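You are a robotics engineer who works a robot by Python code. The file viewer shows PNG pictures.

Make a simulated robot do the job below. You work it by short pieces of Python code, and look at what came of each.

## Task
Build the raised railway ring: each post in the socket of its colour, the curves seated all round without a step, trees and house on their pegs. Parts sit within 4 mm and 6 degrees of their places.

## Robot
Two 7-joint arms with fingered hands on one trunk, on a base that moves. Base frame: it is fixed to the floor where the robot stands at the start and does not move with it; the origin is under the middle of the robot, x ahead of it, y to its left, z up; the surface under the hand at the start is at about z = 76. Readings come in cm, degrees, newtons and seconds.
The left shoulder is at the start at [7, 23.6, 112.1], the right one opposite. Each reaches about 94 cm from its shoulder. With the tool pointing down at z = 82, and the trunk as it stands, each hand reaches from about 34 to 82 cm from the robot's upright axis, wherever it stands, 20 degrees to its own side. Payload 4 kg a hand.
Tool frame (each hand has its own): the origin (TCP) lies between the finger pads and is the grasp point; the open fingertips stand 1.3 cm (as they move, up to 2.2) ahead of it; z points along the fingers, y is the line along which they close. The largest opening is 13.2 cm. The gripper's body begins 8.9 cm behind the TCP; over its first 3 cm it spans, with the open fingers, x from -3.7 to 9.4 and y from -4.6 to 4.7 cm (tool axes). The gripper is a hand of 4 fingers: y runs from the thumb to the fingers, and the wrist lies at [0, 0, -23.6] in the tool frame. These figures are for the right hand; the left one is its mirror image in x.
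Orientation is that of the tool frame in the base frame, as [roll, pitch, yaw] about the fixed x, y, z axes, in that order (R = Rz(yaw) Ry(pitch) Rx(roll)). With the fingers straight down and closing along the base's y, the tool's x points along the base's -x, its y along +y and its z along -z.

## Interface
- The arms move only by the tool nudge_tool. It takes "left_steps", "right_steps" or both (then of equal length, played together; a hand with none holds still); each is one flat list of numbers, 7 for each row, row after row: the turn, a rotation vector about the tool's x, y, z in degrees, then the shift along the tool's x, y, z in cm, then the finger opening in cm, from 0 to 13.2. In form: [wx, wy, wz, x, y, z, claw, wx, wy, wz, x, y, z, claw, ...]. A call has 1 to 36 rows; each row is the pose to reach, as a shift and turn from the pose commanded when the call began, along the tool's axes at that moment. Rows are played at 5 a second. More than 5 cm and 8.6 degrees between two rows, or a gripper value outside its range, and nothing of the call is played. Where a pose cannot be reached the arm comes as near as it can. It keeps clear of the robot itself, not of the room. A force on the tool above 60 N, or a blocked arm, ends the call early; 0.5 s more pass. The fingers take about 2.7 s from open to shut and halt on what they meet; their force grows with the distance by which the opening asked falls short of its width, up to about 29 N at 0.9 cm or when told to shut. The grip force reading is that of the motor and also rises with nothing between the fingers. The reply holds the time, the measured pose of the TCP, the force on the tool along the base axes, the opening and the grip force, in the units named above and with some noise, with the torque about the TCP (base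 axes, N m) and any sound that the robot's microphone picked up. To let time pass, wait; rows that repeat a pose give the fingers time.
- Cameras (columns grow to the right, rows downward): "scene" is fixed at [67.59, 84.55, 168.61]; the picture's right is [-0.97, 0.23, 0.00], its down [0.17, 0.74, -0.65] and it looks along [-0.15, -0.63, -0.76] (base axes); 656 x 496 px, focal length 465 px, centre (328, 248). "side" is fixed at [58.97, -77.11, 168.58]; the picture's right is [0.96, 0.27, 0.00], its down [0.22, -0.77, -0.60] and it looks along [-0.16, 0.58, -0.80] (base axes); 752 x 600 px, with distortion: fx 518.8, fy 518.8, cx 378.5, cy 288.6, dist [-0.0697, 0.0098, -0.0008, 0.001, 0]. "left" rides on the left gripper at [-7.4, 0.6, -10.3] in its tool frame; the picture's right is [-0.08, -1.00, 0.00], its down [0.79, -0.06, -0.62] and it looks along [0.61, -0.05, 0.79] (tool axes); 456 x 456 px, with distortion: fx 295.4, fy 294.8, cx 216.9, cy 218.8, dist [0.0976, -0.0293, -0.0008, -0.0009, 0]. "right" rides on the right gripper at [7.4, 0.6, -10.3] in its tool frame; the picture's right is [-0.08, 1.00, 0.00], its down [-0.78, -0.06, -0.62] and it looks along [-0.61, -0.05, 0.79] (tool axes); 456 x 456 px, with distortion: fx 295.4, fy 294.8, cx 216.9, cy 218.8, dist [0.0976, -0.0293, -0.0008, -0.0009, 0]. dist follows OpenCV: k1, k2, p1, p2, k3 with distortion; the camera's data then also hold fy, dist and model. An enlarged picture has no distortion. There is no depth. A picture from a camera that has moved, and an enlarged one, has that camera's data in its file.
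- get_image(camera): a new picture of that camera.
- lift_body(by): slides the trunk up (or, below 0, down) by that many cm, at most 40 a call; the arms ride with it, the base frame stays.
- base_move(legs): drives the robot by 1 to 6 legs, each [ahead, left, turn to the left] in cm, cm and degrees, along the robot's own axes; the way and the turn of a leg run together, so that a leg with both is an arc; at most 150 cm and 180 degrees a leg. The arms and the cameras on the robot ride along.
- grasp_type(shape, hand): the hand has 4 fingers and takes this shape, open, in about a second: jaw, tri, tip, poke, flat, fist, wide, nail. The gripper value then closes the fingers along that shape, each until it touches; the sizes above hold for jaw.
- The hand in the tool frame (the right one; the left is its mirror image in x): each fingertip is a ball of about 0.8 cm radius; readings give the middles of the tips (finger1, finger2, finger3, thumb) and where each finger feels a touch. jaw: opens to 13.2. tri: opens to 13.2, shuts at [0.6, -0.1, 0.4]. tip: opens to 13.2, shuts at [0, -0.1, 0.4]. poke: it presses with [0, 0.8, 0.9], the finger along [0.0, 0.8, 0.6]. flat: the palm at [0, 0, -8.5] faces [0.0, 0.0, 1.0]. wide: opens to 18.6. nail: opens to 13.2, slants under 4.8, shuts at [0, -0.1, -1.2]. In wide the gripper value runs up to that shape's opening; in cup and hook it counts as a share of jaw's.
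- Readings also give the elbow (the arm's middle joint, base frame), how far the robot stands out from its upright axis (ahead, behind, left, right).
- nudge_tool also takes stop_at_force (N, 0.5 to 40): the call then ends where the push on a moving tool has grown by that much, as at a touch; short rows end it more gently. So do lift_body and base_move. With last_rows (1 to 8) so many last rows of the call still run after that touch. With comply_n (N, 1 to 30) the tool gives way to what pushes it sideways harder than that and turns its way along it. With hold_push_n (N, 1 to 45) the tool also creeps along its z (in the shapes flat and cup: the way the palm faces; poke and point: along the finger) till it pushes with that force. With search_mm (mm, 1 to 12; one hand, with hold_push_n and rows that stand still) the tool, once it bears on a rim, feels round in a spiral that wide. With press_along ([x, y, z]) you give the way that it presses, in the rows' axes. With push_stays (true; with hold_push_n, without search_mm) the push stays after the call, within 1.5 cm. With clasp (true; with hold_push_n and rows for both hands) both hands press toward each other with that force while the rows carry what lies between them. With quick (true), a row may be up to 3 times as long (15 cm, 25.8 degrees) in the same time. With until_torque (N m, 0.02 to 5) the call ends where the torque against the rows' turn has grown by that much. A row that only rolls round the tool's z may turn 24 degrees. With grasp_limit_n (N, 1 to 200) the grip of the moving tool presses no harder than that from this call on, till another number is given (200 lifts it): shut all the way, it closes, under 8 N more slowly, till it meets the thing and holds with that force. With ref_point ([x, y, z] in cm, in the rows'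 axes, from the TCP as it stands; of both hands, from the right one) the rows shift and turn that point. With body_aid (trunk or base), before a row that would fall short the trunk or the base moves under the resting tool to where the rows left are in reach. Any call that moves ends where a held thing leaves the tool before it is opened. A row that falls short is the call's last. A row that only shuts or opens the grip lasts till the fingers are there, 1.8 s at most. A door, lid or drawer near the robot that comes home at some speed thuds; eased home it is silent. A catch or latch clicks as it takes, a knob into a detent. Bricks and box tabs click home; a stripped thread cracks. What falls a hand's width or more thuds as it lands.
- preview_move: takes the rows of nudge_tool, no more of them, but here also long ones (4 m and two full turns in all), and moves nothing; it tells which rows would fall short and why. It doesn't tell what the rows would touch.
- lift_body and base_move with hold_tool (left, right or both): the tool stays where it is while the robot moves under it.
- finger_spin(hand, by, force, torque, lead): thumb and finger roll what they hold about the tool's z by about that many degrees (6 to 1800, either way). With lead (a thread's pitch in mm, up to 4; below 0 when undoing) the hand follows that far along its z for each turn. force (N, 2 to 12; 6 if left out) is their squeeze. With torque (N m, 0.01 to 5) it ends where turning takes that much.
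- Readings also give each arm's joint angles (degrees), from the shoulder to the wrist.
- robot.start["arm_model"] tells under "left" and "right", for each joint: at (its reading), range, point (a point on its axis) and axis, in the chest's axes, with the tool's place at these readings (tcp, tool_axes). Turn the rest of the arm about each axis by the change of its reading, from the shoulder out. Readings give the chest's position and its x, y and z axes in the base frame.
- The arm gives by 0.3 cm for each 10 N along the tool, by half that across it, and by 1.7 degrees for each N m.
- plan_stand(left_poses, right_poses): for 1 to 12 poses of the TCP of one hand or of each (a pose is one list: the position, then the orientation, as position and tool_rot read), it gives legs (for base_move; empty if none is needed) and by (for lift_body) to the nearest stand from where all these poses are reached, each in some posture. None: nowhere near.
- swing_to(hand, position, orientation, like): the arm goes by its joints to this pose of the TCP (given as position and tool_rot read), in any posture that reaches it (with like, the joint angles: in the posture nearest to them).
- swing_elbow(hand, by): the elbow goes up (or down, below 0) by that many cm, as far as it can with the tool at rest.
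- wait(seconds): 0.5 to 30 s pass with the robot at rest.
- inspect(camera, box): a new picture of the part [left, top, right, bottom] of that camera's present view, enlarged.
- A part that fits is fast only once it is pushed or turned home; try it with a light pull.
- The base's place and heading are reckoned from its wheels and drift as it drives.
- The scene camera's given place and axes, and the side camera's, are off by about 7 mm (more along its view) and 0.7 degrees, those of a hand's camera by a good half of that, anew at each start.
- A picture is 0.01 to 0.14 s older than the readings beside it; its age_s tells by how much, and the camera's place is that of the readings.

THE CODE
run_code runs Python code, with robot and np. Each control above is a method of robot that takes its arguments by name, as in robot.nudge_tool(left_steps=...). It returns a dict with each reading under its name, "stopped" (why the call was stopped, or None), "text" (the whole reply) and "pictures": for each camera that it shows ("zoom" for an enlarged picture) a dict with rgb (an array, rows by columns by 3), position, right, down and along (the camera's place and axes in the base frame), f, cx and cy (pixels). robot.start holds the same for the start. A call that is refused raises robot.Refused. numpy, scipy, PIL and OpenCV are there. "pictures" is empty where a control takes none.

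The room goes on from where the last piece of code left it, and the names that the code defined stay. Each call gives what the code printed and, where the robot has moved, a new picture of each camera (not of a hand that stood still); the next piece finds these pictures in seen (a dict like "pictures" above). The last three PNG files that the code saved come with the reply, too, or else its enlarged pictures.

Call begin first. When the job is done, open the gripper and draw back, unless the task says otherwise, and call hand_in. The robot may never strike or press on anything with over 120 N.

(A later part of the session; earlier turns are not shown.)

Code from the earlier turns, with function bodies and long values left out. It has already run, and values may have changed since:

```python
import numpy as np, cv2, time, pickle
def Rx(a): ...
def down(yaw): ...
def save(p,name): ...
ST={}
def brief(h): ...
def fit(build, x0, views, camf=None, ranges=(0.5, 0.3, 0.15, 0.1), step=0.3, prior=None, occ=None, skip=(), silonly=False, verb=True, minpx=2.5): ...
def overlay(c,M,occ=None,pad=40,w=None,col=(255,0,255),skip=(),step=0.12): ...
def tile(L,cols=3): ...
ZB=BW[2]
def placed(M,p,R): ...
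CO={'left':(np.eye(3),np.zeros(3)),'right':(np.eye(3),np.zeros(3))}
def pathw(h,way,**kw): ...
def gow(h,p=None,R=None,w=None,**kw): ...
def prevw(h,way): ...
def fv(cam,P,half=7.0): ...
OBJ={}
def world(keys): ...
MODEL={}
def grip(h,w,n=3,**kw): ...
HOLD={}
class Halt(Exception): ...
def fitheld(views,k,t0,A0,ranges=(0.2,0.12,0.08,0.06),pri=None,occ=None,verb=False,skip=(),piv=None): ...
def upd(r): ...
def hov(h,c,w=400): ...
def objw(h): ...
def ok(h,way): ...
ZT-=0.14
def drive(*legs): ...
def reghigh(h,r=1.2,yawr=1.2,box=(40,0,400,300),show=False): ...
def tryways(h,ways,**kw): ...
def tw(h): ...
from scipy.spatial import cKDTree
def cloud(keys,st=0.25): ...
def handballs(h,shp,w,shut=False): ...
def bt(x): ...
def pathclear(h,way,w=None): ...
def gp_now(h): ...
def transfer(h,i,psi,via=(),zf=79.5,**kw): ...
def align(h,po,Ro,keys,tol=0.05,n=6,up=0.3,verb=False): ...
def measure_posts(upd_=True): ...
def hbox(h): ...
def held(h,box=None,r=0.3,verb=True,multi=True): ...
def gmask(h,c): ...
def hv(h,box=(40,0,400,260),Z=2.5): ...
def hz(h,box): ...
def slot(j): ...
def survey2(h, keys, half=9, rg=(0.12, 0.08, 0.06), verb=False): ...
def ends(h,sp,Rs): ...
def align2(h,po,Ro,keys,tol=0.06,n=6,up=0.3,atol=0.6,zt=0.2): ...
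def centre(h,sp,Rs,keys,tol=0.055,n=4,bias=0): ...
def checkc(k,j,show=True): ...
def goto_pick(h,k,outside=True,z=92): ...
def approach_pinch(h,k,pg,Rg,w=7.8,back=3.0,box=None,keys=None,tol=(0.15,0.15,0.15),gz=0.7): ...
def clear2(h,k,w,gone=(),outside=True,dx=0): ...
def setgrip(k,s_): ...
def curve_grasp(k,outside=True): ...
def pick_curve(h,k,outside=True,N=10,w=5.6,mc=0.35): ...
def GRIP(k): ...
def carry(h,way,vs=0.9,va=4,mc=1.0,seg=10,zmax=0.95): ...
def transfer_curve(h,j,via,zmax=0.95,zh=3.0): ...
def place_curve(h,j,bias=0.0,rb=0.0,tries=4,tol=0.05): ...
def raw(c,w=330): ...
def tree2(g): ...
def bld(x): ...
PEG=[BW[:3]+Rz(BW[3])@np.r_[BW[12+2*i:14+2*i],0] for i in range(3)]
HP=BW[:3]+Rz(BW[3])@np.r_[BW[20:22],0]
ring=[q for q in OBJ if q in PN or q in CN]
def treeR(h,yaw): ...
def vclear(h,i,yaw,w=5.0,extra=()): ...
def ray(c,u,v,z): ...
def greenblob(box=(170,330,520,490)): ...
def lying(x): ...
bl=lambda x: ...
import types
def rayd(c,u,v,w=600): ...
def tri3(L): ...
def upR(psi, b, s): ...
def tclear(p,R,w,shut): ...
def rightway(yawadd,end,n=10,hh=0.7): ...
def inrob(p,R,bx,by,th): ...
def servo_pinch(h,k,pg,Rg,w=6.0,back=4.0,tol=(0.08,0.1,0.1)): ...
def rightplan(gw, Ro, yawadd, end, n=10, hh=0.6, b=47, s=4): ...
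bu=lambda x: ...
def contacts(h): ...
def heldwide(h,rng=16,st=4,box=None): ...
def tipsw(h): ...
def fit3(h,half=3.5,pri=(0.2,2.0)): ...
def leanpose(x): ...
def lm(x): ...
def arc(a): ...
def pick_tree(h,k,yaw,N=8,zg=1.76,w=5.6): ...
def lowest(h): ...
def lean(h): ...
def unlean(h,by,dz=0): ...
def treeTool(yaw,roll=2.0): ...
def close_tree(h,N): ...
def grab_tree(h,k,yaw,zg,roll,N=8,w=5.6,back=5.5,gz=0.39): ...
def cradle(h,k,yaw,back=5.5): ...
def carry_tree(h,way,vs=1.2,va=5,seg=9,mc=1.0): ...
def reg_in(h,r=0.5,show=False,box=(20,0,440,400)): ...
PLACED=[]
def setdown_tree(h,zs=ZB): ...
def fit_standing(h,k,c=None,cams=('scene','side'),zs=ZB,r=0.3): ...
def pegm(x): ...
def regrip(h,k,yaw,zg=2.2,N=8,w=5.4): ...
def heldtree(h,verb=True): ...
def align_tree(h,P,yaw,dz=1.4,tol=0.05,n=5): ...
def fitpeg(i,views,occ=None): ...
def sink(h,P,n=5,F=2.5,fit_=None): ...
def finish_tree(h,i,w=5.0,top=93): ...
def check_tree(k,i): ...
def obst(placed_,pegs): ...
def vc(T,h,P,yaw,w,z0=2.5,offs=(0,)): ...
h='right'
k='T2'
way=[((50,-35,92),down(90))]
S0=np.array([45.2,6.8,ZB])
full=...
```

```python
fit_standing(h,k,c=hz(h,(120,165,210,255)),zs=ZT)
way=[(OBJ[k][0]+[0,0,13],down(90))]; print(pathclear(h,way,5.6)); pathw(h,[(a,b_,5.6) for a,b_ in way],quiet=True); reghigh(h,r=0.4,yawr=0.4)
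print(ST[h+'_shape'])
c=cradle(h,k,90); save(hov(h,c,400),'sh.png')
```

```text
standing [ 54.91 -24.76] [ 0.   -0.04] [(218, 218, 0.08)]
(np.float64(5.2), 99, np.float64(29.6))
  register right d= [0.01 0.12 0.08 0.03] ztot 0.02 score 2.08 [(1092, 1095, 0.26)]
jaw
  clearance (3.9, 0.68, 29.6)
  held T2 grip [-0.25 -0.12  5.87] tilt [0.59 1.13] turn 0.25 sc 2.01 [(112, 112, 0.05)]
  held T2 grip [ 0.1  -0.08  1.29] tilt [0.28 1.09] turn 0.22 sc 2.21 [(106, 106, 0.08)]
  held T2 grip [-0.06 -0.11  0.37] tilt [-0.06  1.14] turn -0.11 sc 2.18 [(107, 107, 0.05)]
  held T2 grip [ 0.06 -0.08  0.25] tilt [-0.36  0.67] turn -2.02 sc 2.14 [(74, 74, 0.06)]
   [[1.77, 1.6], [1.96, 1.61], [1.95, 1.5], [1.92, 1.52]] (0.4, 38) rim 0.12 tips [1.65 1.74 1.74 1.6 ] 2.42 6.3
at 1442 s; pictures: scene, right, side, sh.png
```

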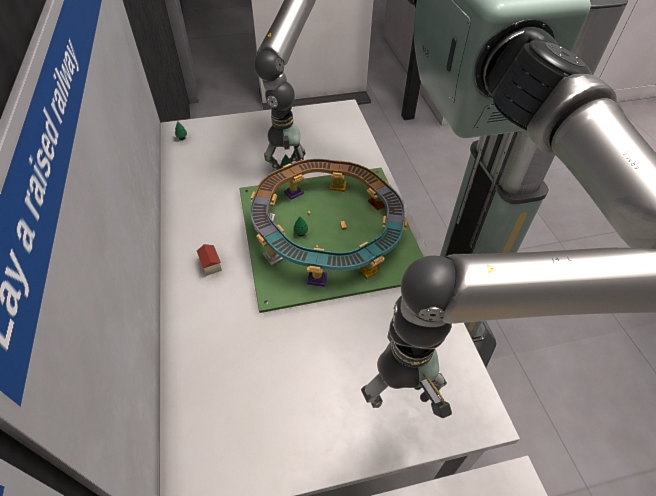

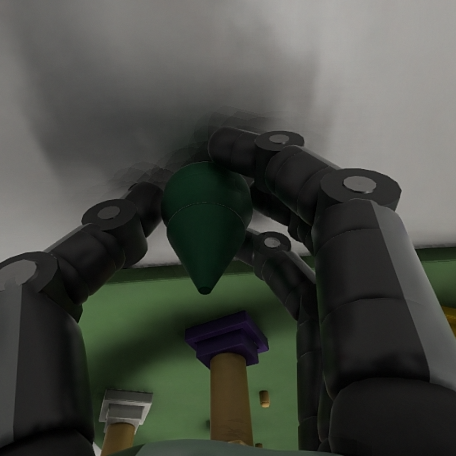

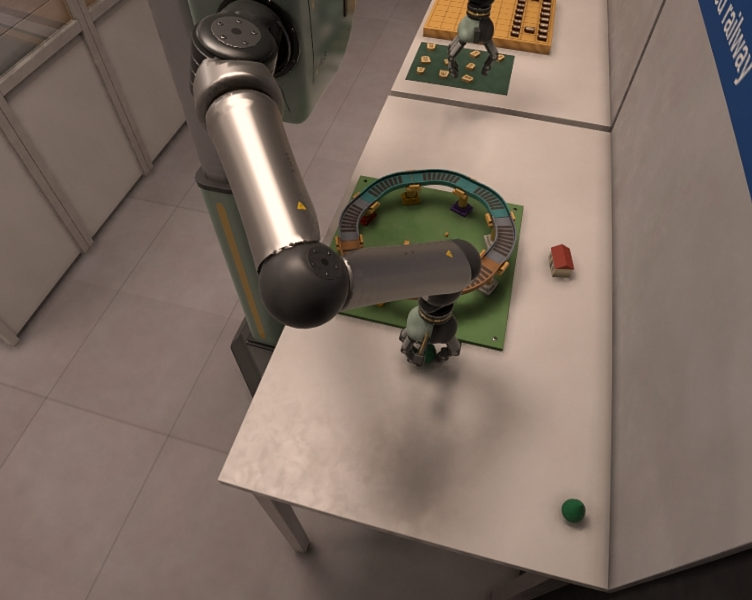

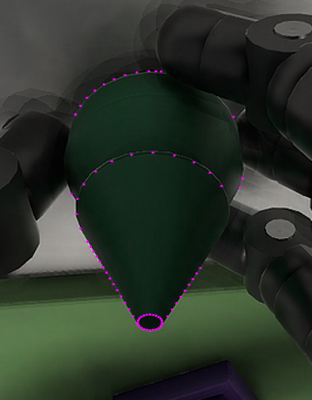

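```python
upd(robot.wait(seconds=1.0)); held(h,r=0.15,multi=False); print(contacts(h),ST[h+'_fingertips'],ST[h+'_grip_force'])
def cradle(h,k,yaw,back=5.5,zg=1.74,roll=1.0):
    grab_tree(h,k,yaw,zg,roll,back=back,gz=0.35)
    kk,t,A=HOLD[h]; Q=Rx(14)
    if (Q@A)[1,2]>0: Q=Rx(-14)
    if ST[h+'_width']<2.0:
        A=Q@A; HOLD[h]=(k,np.array([0,0.24,-0.32])-A@[0,0,1.76],A); c=heldwide(h,rng=8,st=4)
    else: c=held(h)
    print('  ',contacts(h),lean(h),'rim',round(lowest(h)-OBJ[k][0][2],2),'tips',tipsw(h)[:,2]-OBJ[k][0][2],ST[h+'_width'],ST[h+'_grip_force']); return c
if ST[h+'_width']>2.0:
    grip(h,4.2,n=4); grip(h,5.6); held(h,multi=False); po,Ro=objw(h); print(po,lean(h)); OBJ[k]=(np.r_[po[:2],ZT],np.eye(3)); HOLD.pop(h)
    c=cradle(h,k,90,back=1.6,zg=1.68,roll=-1.5); save(hov(h,c,400),'sh.png')
```

```text
held T2 grip [ 0.05 -0.08  0.27] tilt [-1.12  0.84] turn -1.97 sc 2.11 [(77, 77, 0.07)]
[[1.84, 1.6], [1.86, 1.69], [1.9, 1.54], [1.97, 1.6]] [[2.36, 0.99, 0.47], [0.0, 2.37, 0.41], [-2.29, 0.99, 0.55], [0.04, -2.68, 0.46]] 5.5
  held T2 grip [ 0.09 -0.08  0.37] tilt [-0.05  1.11] turn -1.49 sc 2.23 [(107, 107, 0.04)]
[ 54.88 -24.9   75.95] (0.1, -156)
  clearance (3.99, 0.63, 29.9)
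  held T2 grip [-0.03 -0.11  2.  ] tilt [ 0.35 -1.61] turn 0.30 sc 2.24 [(107, 107, 0.06)]
  held T2 grip [ 0.01 -0.08  1.35] tilt [ 0.43 -1.55] turn -0.14 sc 2.21 [(106, 106, 0.07)]
  held T2 grip [-0.03 -0.24  0.32] tilt [ 0.17 -1.08] turn -0.53 sc 2.16 [(107, 107, 0.05)]
  held T2 grip [ 0.02 -0.1   0.38] tilt [-0.13 -1.61] turn 0.00 sc 2.16 [(107, 107, 0.04)]
  held T2 grip [ 0.24  0.37 -0.21] tilt [-13.61 -12.96] turn 0.61 sc 1.78 [(65, 65, 0.08)]
   [[1.53, 1.37], [1.17, 0.82], [1.95, 1.91], [1.86, 1.85]] (17.7, 49) rim 0.34 tips [1.48 1.48 1.6  1.8 ] 1.58 6.1
at 1462 s; pictures: scene, right, side, sh.png
```

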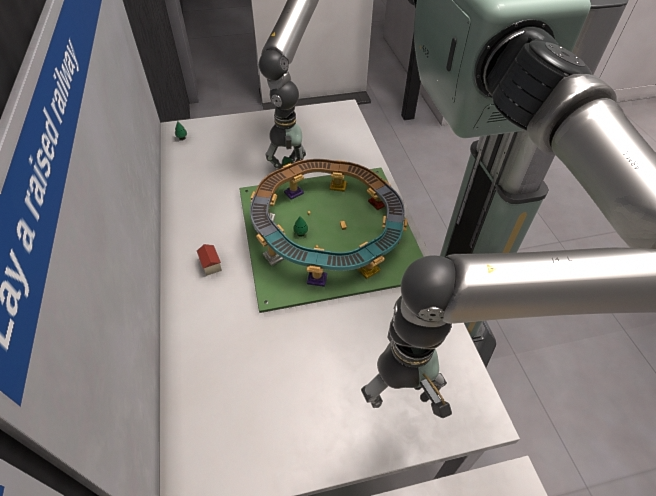

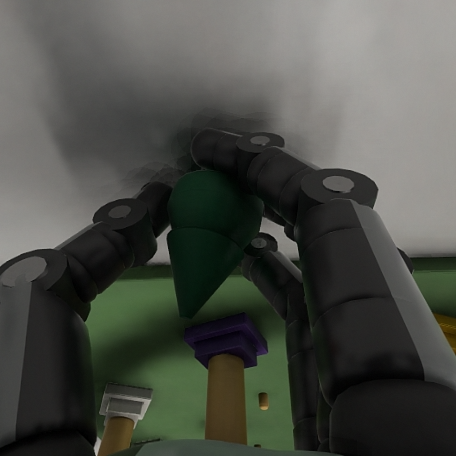

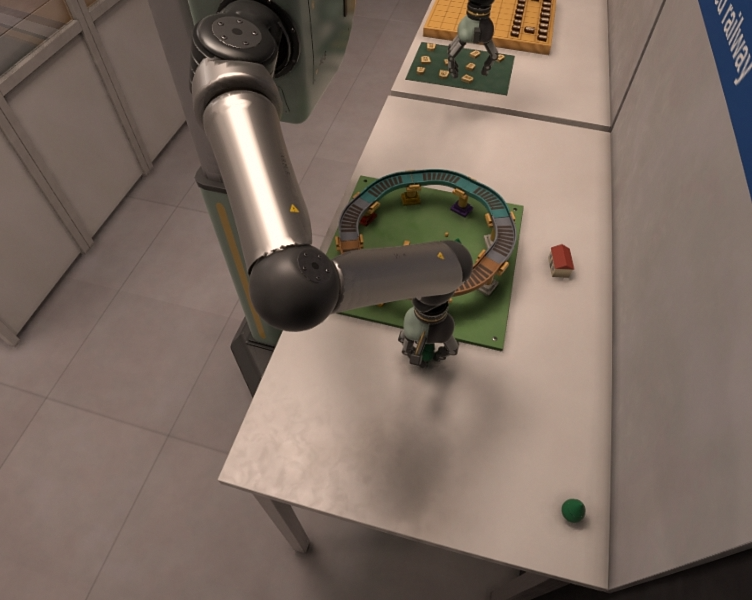

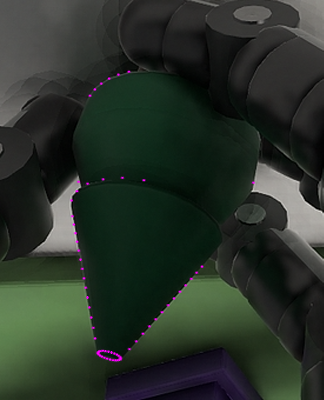

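```python
for i in range(3):
    upd(robot.wait(seconds=1.5)); c=held(h,r=0.3); print(contacts(h),ST[h+'_fingertips'],ST[h+'_grip_force'],lean(h),round(lowest(h)-ZT,2),ST[h+'_mean force'])
save(hov(h,c,400),'sh.png')
```

```text
held T2 grip [ 0.32  0.42 -0.21] tilt [-17.32 -13.55] turn 1.10 sc 1.82 [(65, 65, 0.07)]
[[1.41, 1.31], [1.24, 0.96], [1.88, 2.08], [1.79, 1.86]] [[2.26, 0.25, 0.55], [-0.04, 2.32, 0.51], [-2.22, 0.35, 0.45], [0.05, -2.14, 0.31]] 7.2 (21.1, 55) 0.32 [-0.28, 0.35, 0.59]
  held T2 grip [ 0.34  0.45 -0.18] tilt [-18.4  -13.87] turn 1.50 sc 1.82 [(65, 65, 0.09)]
[[1.58, 1.24], [1.31, 0.82], [2.03, 2.19], [1.8, 1.96]] [[2.26, 0.25, 0.55], [-0.04, 2.32, 0.51], [-2.22, 0.35, 0.45], [-0.07, -2.13, 0.35]] 8.0 (22.2, 56) 0.28 [-0.41, 0.05, -0.18]
  held T2 grip [ 0.34  0.45 -0.18] tilt [-18.31 -13.76] turn 1.33 sc 1.82 [(65, 65, 0.09)]
[[1.6, 1.29], [1.21, 0.82], [1.96, 2.21], [1.85, 1.89]] [[2.26, 0.25, 0.55], [-0.04, 2.32, 0.51], [-2.22, 0.35, 0.45], [-0.07, -2.13, 0.35]] 7.8 (22.0, 56) 0.28 [-0.1, -0.07, 0.17]
at 1468 s; pictures: scene, side, sh.png
```

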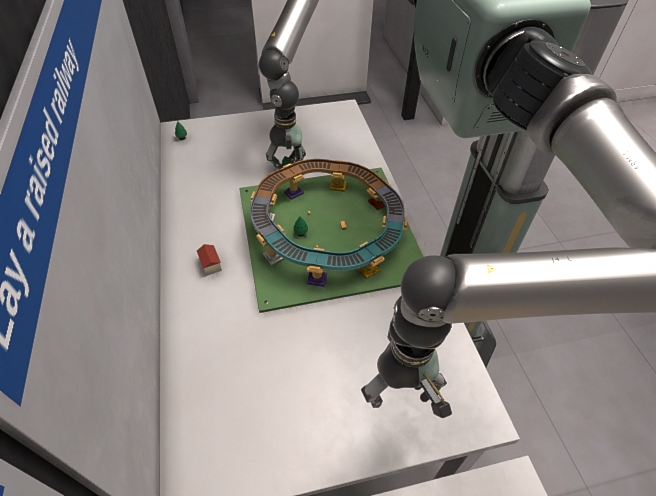

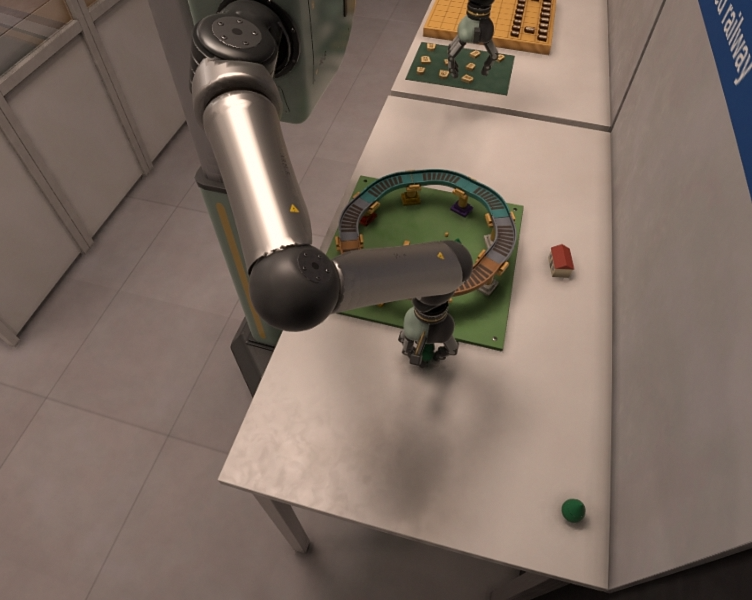

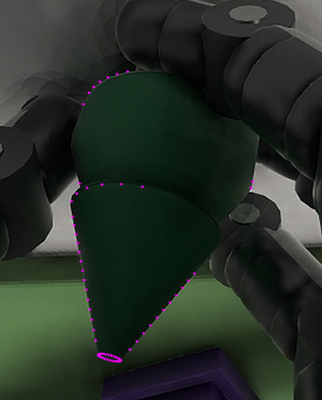

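```python
p,R=tw(h); pathw(h,[(p+[0,0,0.8],None,None),(p+[0,-8,0.8],None,None)],vs=0.8,quiet=True)
held(h,r=0.15); unlean(h,9); c=held(h,r=0.15); fit3(h); print(lean(h),lowest(h)-ZT,tipsw(h)[:,2]-ZT,contacts(h)); save(tile(fit3.ims),'sh.png')
```

```text
held T2 grip [ 0.29  0.44 -0.17] tilt [-17.82 -13.75] turn 2.27 sc 2.14 [(65, 65, 0.04)]
  held T2 grip [ 0.3   0.42 -0.19] tilt [-17.17 -14.2 ] turn 2.71 sc 2.19 [(64, 64, 0.03)]
Traceback (most recent call last):
  File "code159", line 3, in <module>
    held(h,r=0.15); unlean(h,9); c=held(h,r=0.15); fit3(h); print(lean(h),lowest(h)-ZT,tipsw(h)[:,2]-ZT,contacts(h)); save(tile(fit3.ims),'sh.png')
                                                   ~~~~^^^
  File "code135", line 5, in fit3
    k,t,A=HOLD[h]; c=hz(h,hbox(h)); po,Ro=objw(h); F=[fv(n,po+[0,0,2.5],half) for n in('scene','side')]; oc=handocc(h); p,R=tw(h); g=t+A@[0,0,2.5]
                                                      ~~^^^^^^^^^^^^^^^^^^^^^
IndexError: only integers, slices (`:`), ellipsis (`...`), numpy.newaxis (`None`) and integer or boolean arrays are valid indices
at 1473 s; pictures: scene, right, side, 2659_zoom.png, 2662_zoom.png, 2664_zoom.png
```

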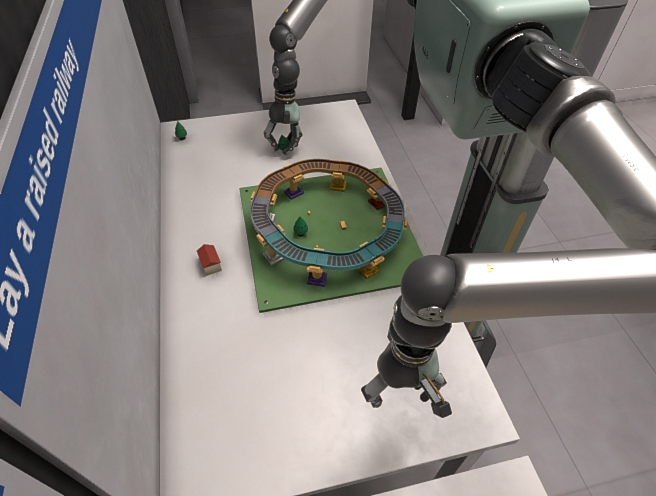

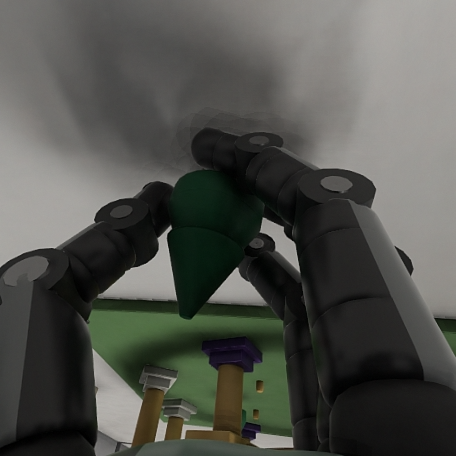

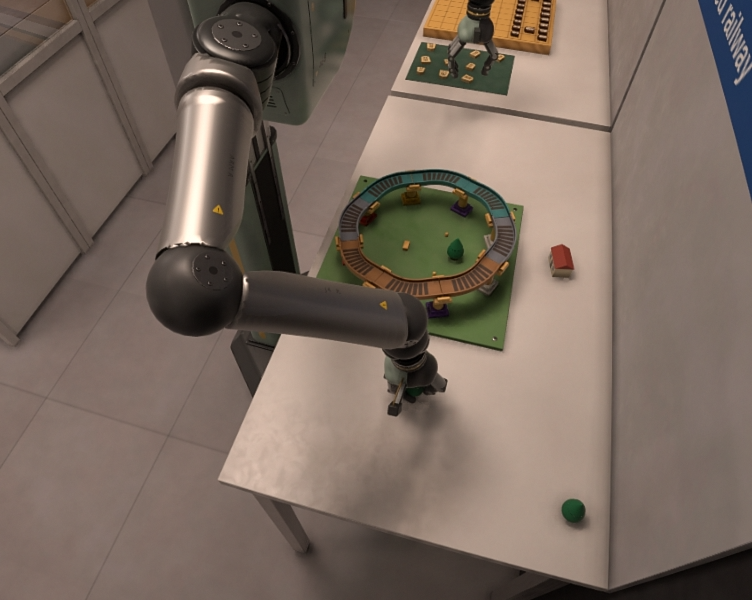

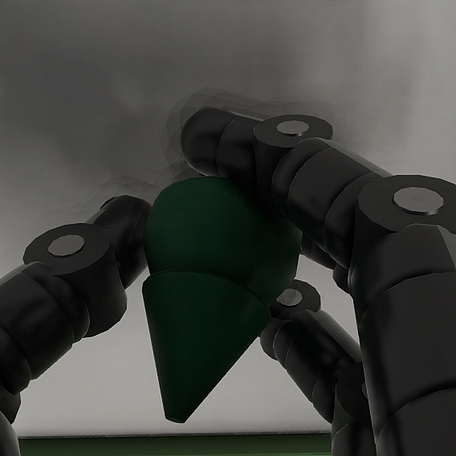

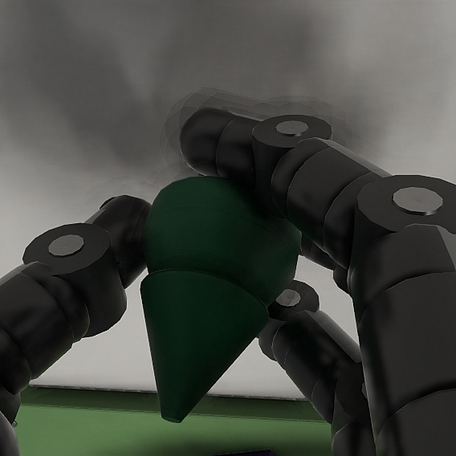

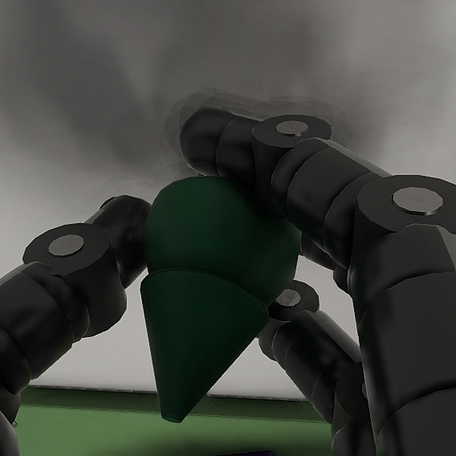

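```python
import dis
STG0=np.array([45.2,6.8,ZB])
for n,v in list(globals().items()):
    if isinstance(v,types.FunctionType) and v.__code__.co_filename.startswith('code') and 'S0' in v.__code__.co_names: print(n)
dis.dis(fv)
```

```text
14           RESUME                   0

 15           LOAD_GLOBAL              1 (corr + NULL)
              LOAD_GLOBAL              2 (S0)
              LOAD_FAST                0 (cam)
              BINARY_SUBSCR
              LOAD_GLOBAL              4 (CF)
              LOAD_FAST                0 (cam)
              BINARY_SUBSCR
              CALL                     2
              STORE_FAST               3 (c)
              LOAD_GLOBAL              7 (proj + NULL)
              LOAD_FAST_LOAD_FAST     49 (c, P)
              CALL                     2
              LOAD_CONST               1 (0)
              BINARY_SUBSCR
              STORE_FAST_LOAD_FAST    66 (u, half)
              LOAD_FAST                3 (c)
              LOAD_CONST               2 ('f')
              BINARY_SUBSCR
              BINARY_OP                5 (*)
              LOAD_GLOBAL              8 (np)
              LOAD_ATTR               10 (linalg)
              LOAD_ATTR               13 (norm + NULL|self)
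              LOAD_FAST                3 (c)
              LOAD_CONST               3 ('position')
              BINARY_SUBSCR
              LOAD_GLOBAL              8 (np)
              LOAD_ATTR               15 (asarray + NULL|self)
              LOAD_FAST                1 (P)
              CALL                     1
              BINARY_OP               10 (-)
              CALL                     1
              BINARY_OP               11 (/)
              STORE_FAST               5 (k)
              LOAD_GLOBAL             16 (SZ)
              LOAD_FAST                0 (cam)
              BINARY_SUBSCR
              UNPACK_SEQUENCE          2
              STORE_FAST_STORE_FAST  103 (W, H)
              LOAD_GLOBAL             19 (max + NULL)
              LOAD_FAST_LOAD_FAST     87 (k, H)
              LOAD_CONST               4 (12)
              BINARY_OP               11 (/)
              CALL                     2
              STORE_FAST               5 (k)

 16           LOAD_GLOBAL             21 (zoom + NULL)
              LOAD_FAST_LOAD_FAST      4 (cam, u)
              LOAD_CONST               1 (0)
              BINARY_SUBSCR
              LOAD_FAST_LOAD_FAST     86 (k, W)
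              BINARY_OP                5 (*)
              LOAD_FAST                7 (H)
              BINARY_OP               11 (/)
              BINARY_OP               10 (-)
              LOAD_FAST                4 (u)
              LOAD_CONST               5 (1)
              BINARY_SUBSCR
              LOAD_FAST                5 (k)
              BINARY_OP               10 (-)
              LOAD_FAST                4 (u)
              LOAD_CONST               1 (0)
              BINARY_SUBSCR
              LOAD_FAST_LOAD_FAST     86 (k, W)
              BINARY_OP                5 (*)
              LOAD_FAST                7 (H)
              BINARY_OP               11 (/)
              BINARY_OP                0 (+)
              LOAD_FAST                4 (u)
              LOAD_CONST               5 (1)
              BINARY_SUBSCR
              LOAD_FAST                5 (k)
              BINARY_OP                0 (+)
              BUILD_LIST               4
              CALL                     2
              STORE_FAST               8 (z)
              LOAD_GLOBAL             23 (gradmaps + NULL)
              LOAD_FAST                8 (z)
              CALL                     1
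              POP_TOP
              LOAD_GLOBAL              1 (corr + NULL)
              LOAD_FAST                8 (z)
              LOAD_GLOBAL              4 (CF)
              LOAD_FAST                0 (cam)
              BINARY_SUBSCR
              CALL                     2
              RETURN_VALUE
at 1473 s; pictures: none, as the robot has not moved
```

```python
S0={n:dict(robot.start['pictures'][n]) for n in robot.start['pictures']}
def gl(co):
    s_={i.argval for i in dis.get_instructions(co) if i.opname=='LOAD_GLOBAL'}
    for q in co.co_consts:
        if hasattr(q,'co_code'): s_|=gl(q)
    return s_
U={}
for n,v in list(globals().items()):
    if isinstance(v,types.FunctionType) and v.__code__.co_filename.startswith('code'):
        for q in gl(v.__code__):
            if q in globals() and not callable(globals()[q]) and not isinstance(globals()[q],types.ModuleType): U.setdefault(q,[]).append(n)
print({q:v[:4] for q,v in U.items()})
fit3(h); print(lean(h),lowest(h)-ZT,tipsw(h)[:,2]-ZT,contacts(h)); save(tile(fit3.ims),'sh.png')
```

```text
{'MD': ['res0'], 'MS': ['res0'], 'CR': ['res0'], 'pegL': ['res0'], 'sL': ['res0'], 'sR': ['res0'], 'CL': ['res0'], 'fx': ['res0'], 'pegR': ['res0'], 'ZT': ['bld', 'allposts', 'o2', 'clear'], 'TRUE': ['res1'], 'b1': ['res1'], 'ALL': ['res1'], 'WS': ['T2', 'ang'], 'WD': ['T2'], 'PH': ['allposts', 'GRIP', 'two', 'measure_posts'], 'PN': ['allposts', 'GRIP'], 'HE': ['hs'], 'A22': ['cline', 'ringoff'], 'CU': ['o2'], 'vs': ['camf'], 'BW': ['sock', 'slot'], 'ST': ['touch', 'shape', 'elbow', 'pick_post'], 'robot': ['grip', 'shape', 'elbow', 'pick_post'], 'GW': ['grip', 'shape'], 'HOLD': ['toolfor', 'held', 'hov', 'survey'], 'MODEL': ['held', 'hov', 'survey', 'heldrot'], 'GRIPX': ['GRIP', 'setgrip', 'pick_tree', 'grab_tree'],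 'CN': ['GRIP', 'hbox', 'align2'], 'OBJ': ['release', 'check', 'pick_post', 'place_post'], 'PB': ['hbox', 'fit_standing', 'heldtree'], 'G': ['pick_post', 'rightway', 'rightplan'], 'MBW': ['place_post'], 'GP': ['two'], 'a': ['tri2'], 'b': ['tri2'], 'SLOT': ['measure_posts'], 'GN': ['curve_grasp', 'setgrip'], 'CAMT': ['gmask'], 'CAPZ': ['slot', 'transfer_curve'], 'RO': ['slot'], 'CO': ['survey2', 'servo_pinch'], 'RISE': ['ends', 'checkc', 'transfer_curve', 'setgrip'], 'GC': ['ends', 'checkc', 'setgrip'], 'CSLOT': ['place_curve'], 'ring': ['vclear', 'pick_tree', 'grab_tree', 'reg_in'], 'PEG': ['vclear', 'fitpeg', 'finish_tree', 'check_tree'], 'h': ['tclear'], 'k': ['rightway', 'rightplan', 'bu', 'lm'], 'Ro': ['rightway'], 'gw': ['rightway'], 'AR': ['rightway'], 'RP': ['rightway'], 'ch': ['inrob'], 'p': ['lm'], 'R': ['lm'], 'L': ['arc'], 'd': ['arc'], 'GT_': ['pick_tree'], 'PLACED': ['reg_in', 'regrip', 'finish_tree', 'check_tree'], 'ZB': ['pegm'], 'PX': ['fitpeg'], 'HP': ['obst']}
  fit3 [-0.04  0.01 -0.06  0.01  0.01 -0.01 -0.14  0.1   0.2 ] [(82, 82, 0.03), (110, 110, 0.12), (0, 0, 0)] tilt [-17.21 -14.4 ] bottom [0.81 0.85 1.35]
(12.5, 50) 1.2597408744763072 [2.15 2.24 2.79 2.93] [[1.62, 1.23], [1.2, 0.77], [1.91, 2.19], [1.81, 1.94]]
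at 1473 s; pictures: scene, side
```

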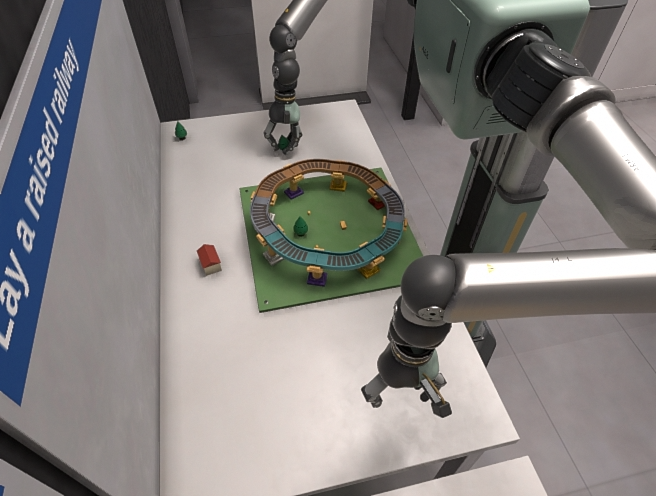

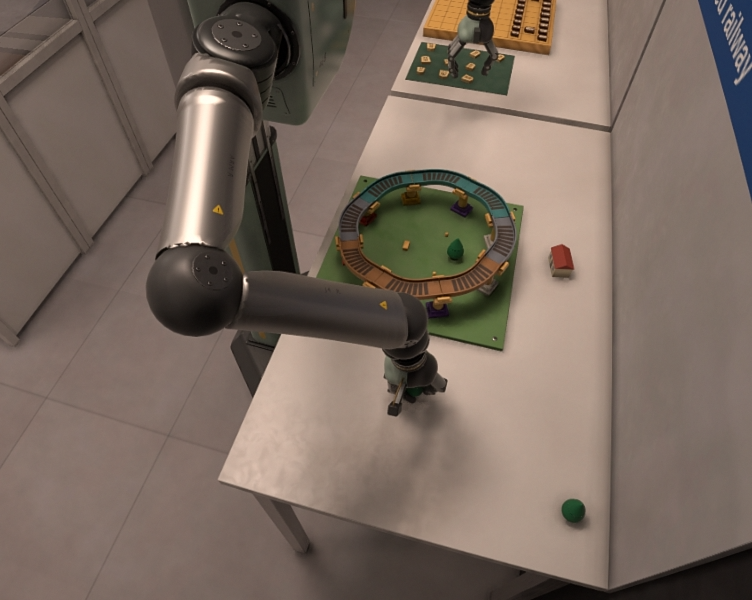

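```python
def setdown_tree(h,zs=ZB,target=11):
    k=HOLD[h][0]; held(h,r=0.15); print('  ',contacts(h),lean(h))
    if lean(h)[0]>target+1.6: unlean(h,lean(h)[0]-target); held(h,r=0.15,multi=False)
    print('  ',lean(h),lowest(h)-zs,tipsw(h)[:,2]-zs)
    gap=(tipsw(h)[:,2].min()-0.9)-lowest(h); print('   tips above rim by %.2f'%gap)
    if gap<-0.3: raise Halt('trunk too high in the hand')
    gow(h,tw(h)[0]-[0,0,lowest(h)-zs-0.7],None,vs=0.4,stop_at_force=3,quiet=True)
    gow(h,tw(h)[0]-[0,0,lowest(h)-zs+0.3],None,vs=0.12,stop_at_force=1.5,soft=True,quiet=True); held(h,r=0.15,multi=False); print('  ',lean(h),lowest(h)-zs,tipsw(h)[:,2]-zs)
    po,Ro=objw(h)
    for w_ in(2.4,3.0,3.6,4.2,4.8,5.4,6.0): grip(h,w_,n=3)
    p,R=tw(h); po=np.r_[po[:2],zs]; HOLD[h]=(k,R.T@(po-p),R.T); c=held(h,r=0.6); po,Ro=objw(h); print('  stands',po-[0,0,zs],lean(h),HOLD[h][1])
    if held.sc<1.6 or lean(h)[0]>3: save(hov(h,c,400),'sh.png'); raise Halt('not standing as expected')
    OBJ[k]=(np.r_[po[:2],zs],np.eye(3)); return c
c=setdown_tree(h,ZT); save(hov(h,c,400),'sh.png'); HOLD.pop(h)
```

```text
held T2 grip [ 0.3   0.43 -0.19] tilt [-17.28 -14.24] turn 3.77 sc 2.19 [(64, 64, 0.05)]
   [[1.61, 1.33], [1.24, 0.83], [1.91, 2.19], [1.86, 1.89]] (12.5, 51)
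   (12.5, 51) 1.258111231934194 [2.15 2.24 2.79 2.93]
   tips above rim by -0.01
  ! ['stopped in row 8 (right hand): touch']
  held T2 grip [ 0.28  0.42 -0.18] tilt [-17.45 -14.33] turn 3.63 sc 2.02 [(64, 64, 0.08)]
   (12.8, 52) 0.0836480285161656 [0.99 1.08 1.63 1.77]
  held T2 grip [0.66 1.04 0.32] tilt [-6.88 -6.39] turn -0.09 sc 2.04 [(104, 106, 0.08)]
  stands [ 53.64 -33.67  -0.34] (0.4, -85) [0.86 1.23 1.98]
at 1488 s; pictures: scene, right, side, sh.png
```

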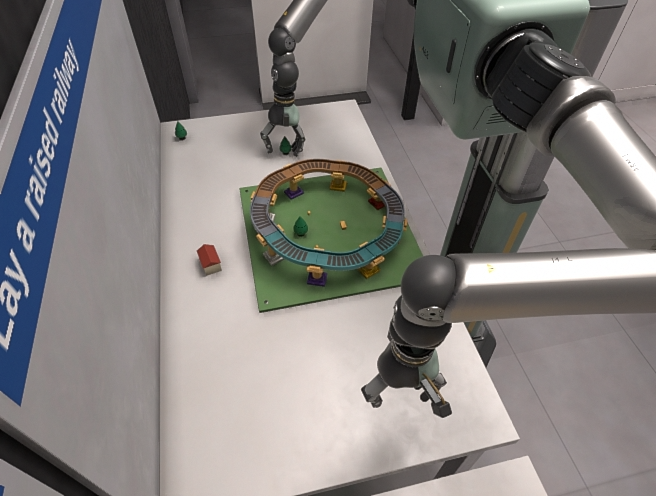

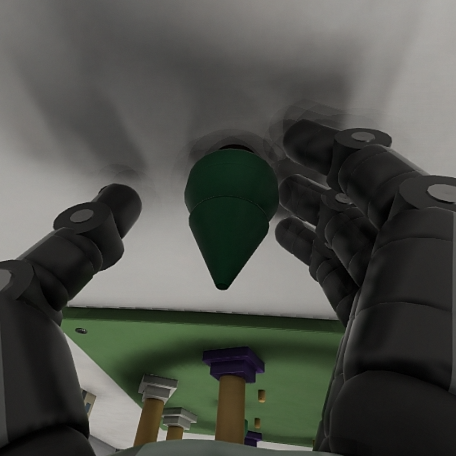

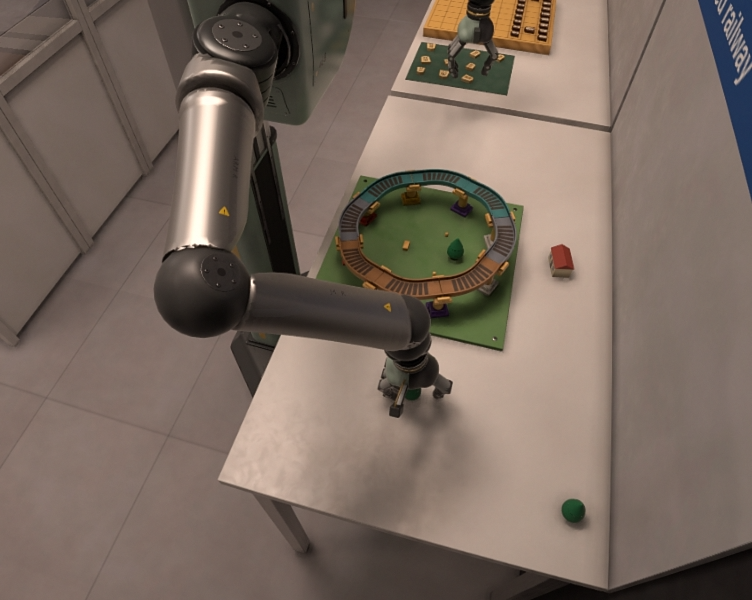

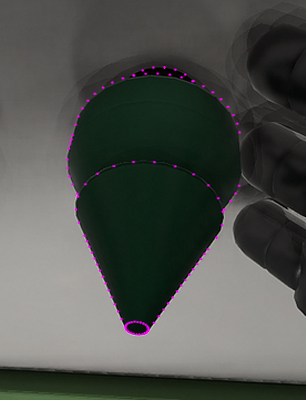

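```python
def backoff(h,k,yaw,z=4.2):
    p,R=tw(h); grip(h,6.6); t=R.T@(OBJ[k][0]-p); pathw(h,[(p+R[:,1]*t[1]*0.8+R[:,0]*t[0]*0.5+[0,0,0.6],None,None)],vs=0.3,quiet=True,stop_at_force=3)
    pathw(h,[(OBJ[k][0]+[0,0,z],down(yaw),None)],vs=0.5,quiet=True,stop_at_force=3)
backoff(h,k,90); reghigh(h,r=0.5,yawr=0.3); fit_standing(h,k,zs=ZT)
c=cradle(h,k,90,back=2.0,zg=1.63,roll=0.5); upd(robot.wait(seconds=1.5)); c=held(h); print(contacts(h),lean(h)); save(hov(h,c,400),'sh.png')
```

```text
! ['stopped in row 2 (right hand): touch']
right p=[ 54.43 -33.44  78.22] rot=[-173.8    7.3  -89.9] F=[-0.3  0.6  3.6] M=[-0.09  0.11 -0.03] w=6.58 g=0.0 q=[  70   74 -108  108  -46  -12  -63]
Traceback (most recent call last):
  File "code163", line 5, in <module>
    backoff(h,k,90); reghigh(h,r=0.5,yawr=0.3); fit_standing(h,k,zs=ZT)
    ~~~~~~~^^^^^^^^
  File "code163", line 3, in backoff
    p,R=tw(h); grip(h,6.6); t=R.T@(OBJ[k][0]-p); pathw(h,[(p+R[:,1]*t[1]*0.8+R[:,0]*t[0]*0.5+[0,0,0.6],None,None)],vs=0.3,quiet=True,stop_at_force=3)
                                                 ~~~~~^^^^^^^^^^^^^^^^^^^^^^^^^^^^^^^^^^^^^^^^^^^^^^^^^^^^^^^^^^^^^^^^^^^^^^^^^^^^^^^^^^^^^^^^^^^^^^^
Halt: ['stopped in row 2 (right hand): touch']
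at 1490 s; pictures: scene, right, side
```

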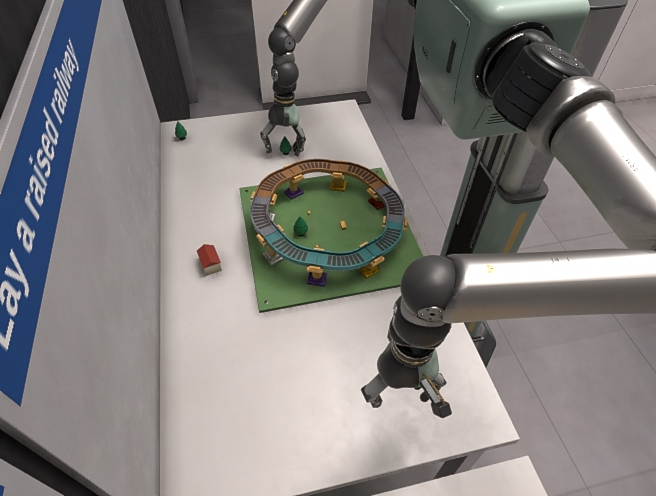

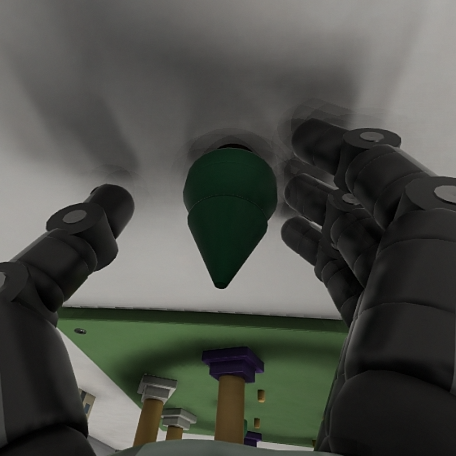

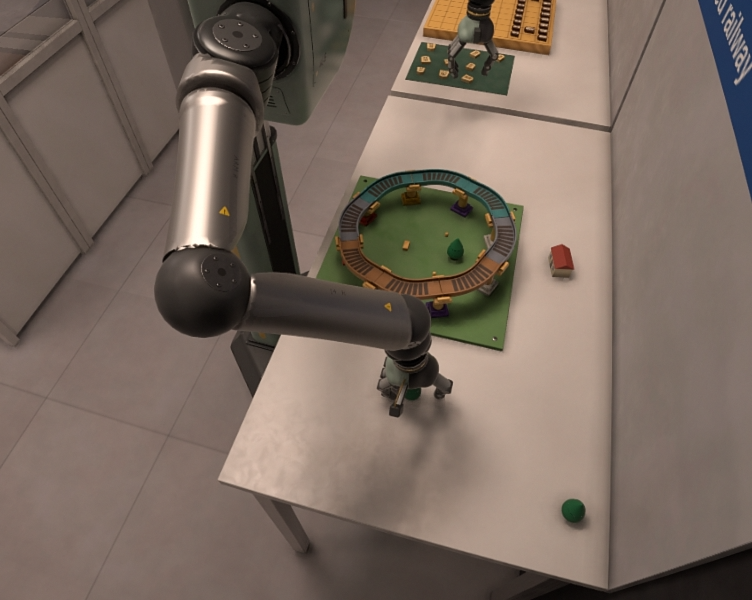

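```python
def backoff(h,k,yaw,z=4.2):
    p,R=tw(h); t=R.T@(OBJ[k][0]-p); dxy=(R[:,1]*t[1]*0.8+R[:,0]*t[0]*0.5)*[1,1,0]
    pathw(h,[(p+dxy*0.2+[0,0,0.45],None,None)],vs=0.3,quiet=True); pathw(h,[(p+dxy+[0,0,0.8],None,None)],vs=0.3,quiet=True,stop_at_force=4)
    pathw(h,[(OBJ[k][0]+[0,0,z],down(yaw),None)],vs=0.5,quiet=True,stop_at_force=4)
backoff(h,k,90); reghigh(h,r=0.5,yawr=0.3); fit_standing(h,k,zs=ZT)
c=cradle(h,k,90,back=2.0,zg=1.63,roll=0.5); upd(robot.wait(seconds=1.5)); c=held(h); print(contacts(h),lean(h)); save(hov(h,c,400),'sh.png')
```

```text
register right d= [-0.    0.17  0.03 -0.14] ztot 0.05 score 2.07 [(219, 222, 0.18)]
  standing [ 53.65 -33.64] [0.01 0.02] [(198, 198, 0.18)]
  clearance (10.2, 0.6, 30.9)
  held T2 grip [-0.13 -0.15  2.47] tilt [0.02 0.55] turn -0.06 sc 2.27 [(108, 108, 0.03)]
  held T2 grip [-0.03 -0.1   1.32] tilt [0.11 0.54] turn 0.20 sc 2.25 [(106, 106, 0.04)]
  held T2 grip [ 0.02 -0.17  0.48] tilt [0.05 0.55] turn 0.31 sc 2.28 [(106, 106, 0.04)]
  held T2 grip [ 0.   -0.05  0.25] tilt [-0.09  0.53] turn 0.35 sc 2.25 [(107, 107, 0.04)]
  held T2 grip [-0.03 -0.17  0.35] tilt [0.14 0.55] turn 0.39 sc 2.21 [(108, 108, 0.04)]
  held T2 grip [-0.02  0.35 -0.39] tilt [ -2.8  -15.52] turn 1.37 sc 2.06 [(65, 65, 0.02)]
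   [[1.77, 1.69], [1.05, 0.26], [1.87, 1.69], [1.94, 1.54]] (16.2, 10) rim 0.53 tips [1.46 1.53 1.62 1.71] 1.58 9.0
  held T2 grip [-0.02  0.35 -0.39] tilt [ -2.84 -15.55] turn 2.29 sc 2.06 [(65, 65, 0.02)]
[[1.86, 1.72], [1.02, 0.17], [1.91, 1.75], [1.92, 1.71]] (16.3, 10)
at 1511 s; pictures: scene, right, side, sh.png
```

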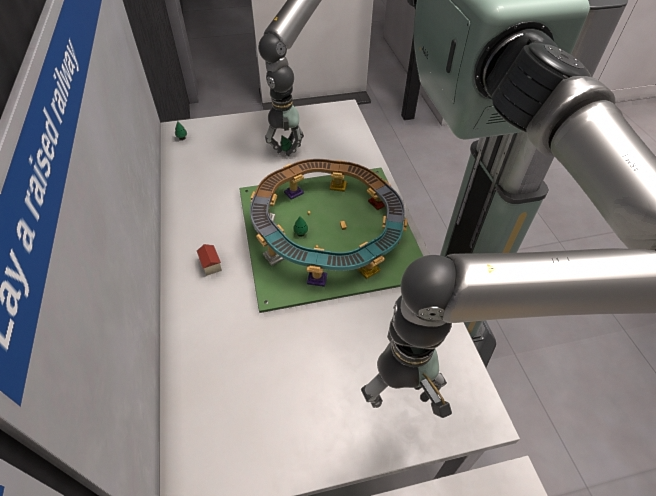

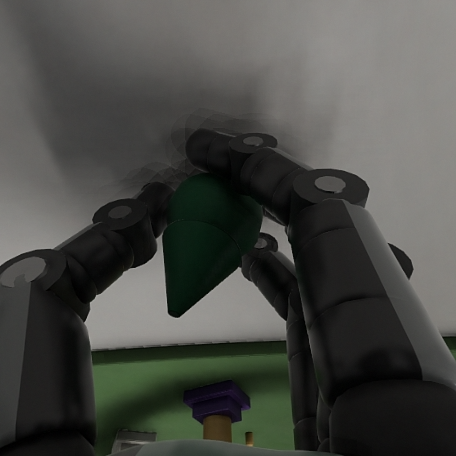

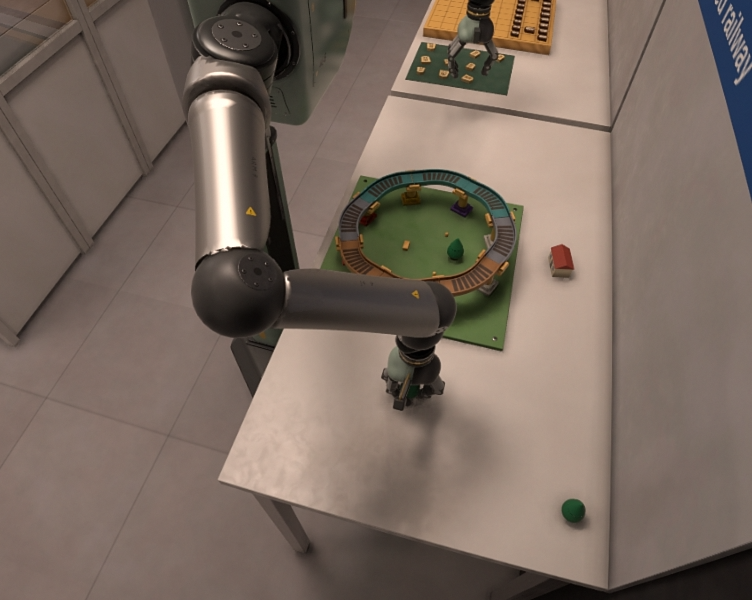

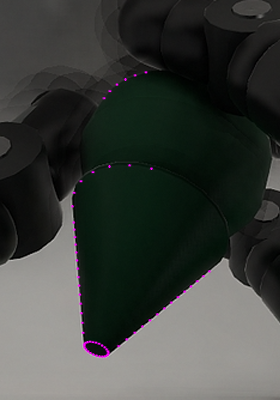

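```python
def stage_search(h,T,i,yawp,xs,ys,yaws):
    S2=handballs(h,'jaw',2.0); S6=handballs(h,'jaw',6.0); S4=handballs(h,'jaw',3.6); B=[]
    def cl(S,p,R): return (T.query(S[:,:3]@R.T+p)[0]-S[:,3]).min()
    for x_ in xs:
      for y_ in ys:
        P=np.array([x_,y_,ZB])
        for yaw in yaws:
            R=down(yaw); Rr=treeTool(yaw,-6); Q=P+R[:,1]*1.0
            if T.query(Q+[0,0,0.7])[0]<2.8 or np.linalg.norm(Q-PEG[i])>10: continue
            a=min(cl(S2,P+[0,0,z],R) for z in np.arange(3,13,1.5)); b=min(cl(S6,P+[0,0,1.7],Rr),cl(S6,Q+[0,0,2.5],R),cl(S6,Q+[0,0,4.2],R))
            c_=min(cl(S4,Q+(PEG[i]-Q)*t+[0,0,4],down(yaw+(yawp-yaw)*t)) for t in np.linspace(0,1,5))
            B.append((round(min(a,b,c_+0.5),2),round(a,1),round(b,1),round(c_,1),x_,y_,yaw))
    B.sort(reverse=True); return [tuple(map(float,b)) for b in B[:6]]
T=obst([1],[0,2]); print(stage_search(h,T,0,70,np.arange(44,51,.5),np.arange(2,11,.5),range(20,125,10)))
```

```text
[(1.8, 2.9, 1.8, 1.7, 46.0, 9.5, 110.0), (1.79, 2.4, 1.8, 1.7, 46.0, 10.0, 110.0), (1.77, 2.5, 1.8, 1.7, 46.5, 10.0, 110.0), (1.7, 1.8, 1.8, 1.2, 47.0, 5.5, 40.0), (1.69, 2.0, 1.7, 1.6, 47.0, 10.0, 100.0), (1.68, 2.6, 1.7, 1.2, 48.0, 6.5, 30.0)]
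at 1511 s; pictures: none, as the robot has not moved
```

```python
p,R=tw(h); z=p[2]+2.5
way=[(np.r_[p[:2],z],R),(np.r_[46,-30,z],down(100)),((46,-27,89.3),down(105)),((46.3,7,89.3),down(110)),((46.3,9.7,81.5),down(110))]
ok(h,way+[((46.3,9.7,78.8),treeTool(110,-6)),(PEG[0]+[0,0,4],down(70)),(PEG[0]+[0,0,2],down(70)),(PEG[0]+[0,0,14],down(70))])
c=carry_tree(h,way); save(hov(h,c,300),'sh.png')
```

```text
path clearance [2.5, 2.6, 33.0]
   [ 47.1 -30.5  80.5] moved 0.03 0.3 sc 2.13 1.58 8.1
   [ 46.  -27.   89.3] moved 0.04 0.9 sc 2.04 1.6 7.4
   [ 46.1 -16.4  89.3] moved 0.02 0.7 sc 2.14 1.6 8.1
   [46.2 -5.9 89.3] moved 0.02 1.5 sc 2.08 1.47 8.0
   [46.3  4.7 89.4] moved 0.04 1.5 sc 2.05 1.46 8.2
   [46.3  9.7 81.5] moved 0.05 1.9 sc 2.00 1.45 7.6
at 1528 s; pictures: scene, right, side, sh.png
```

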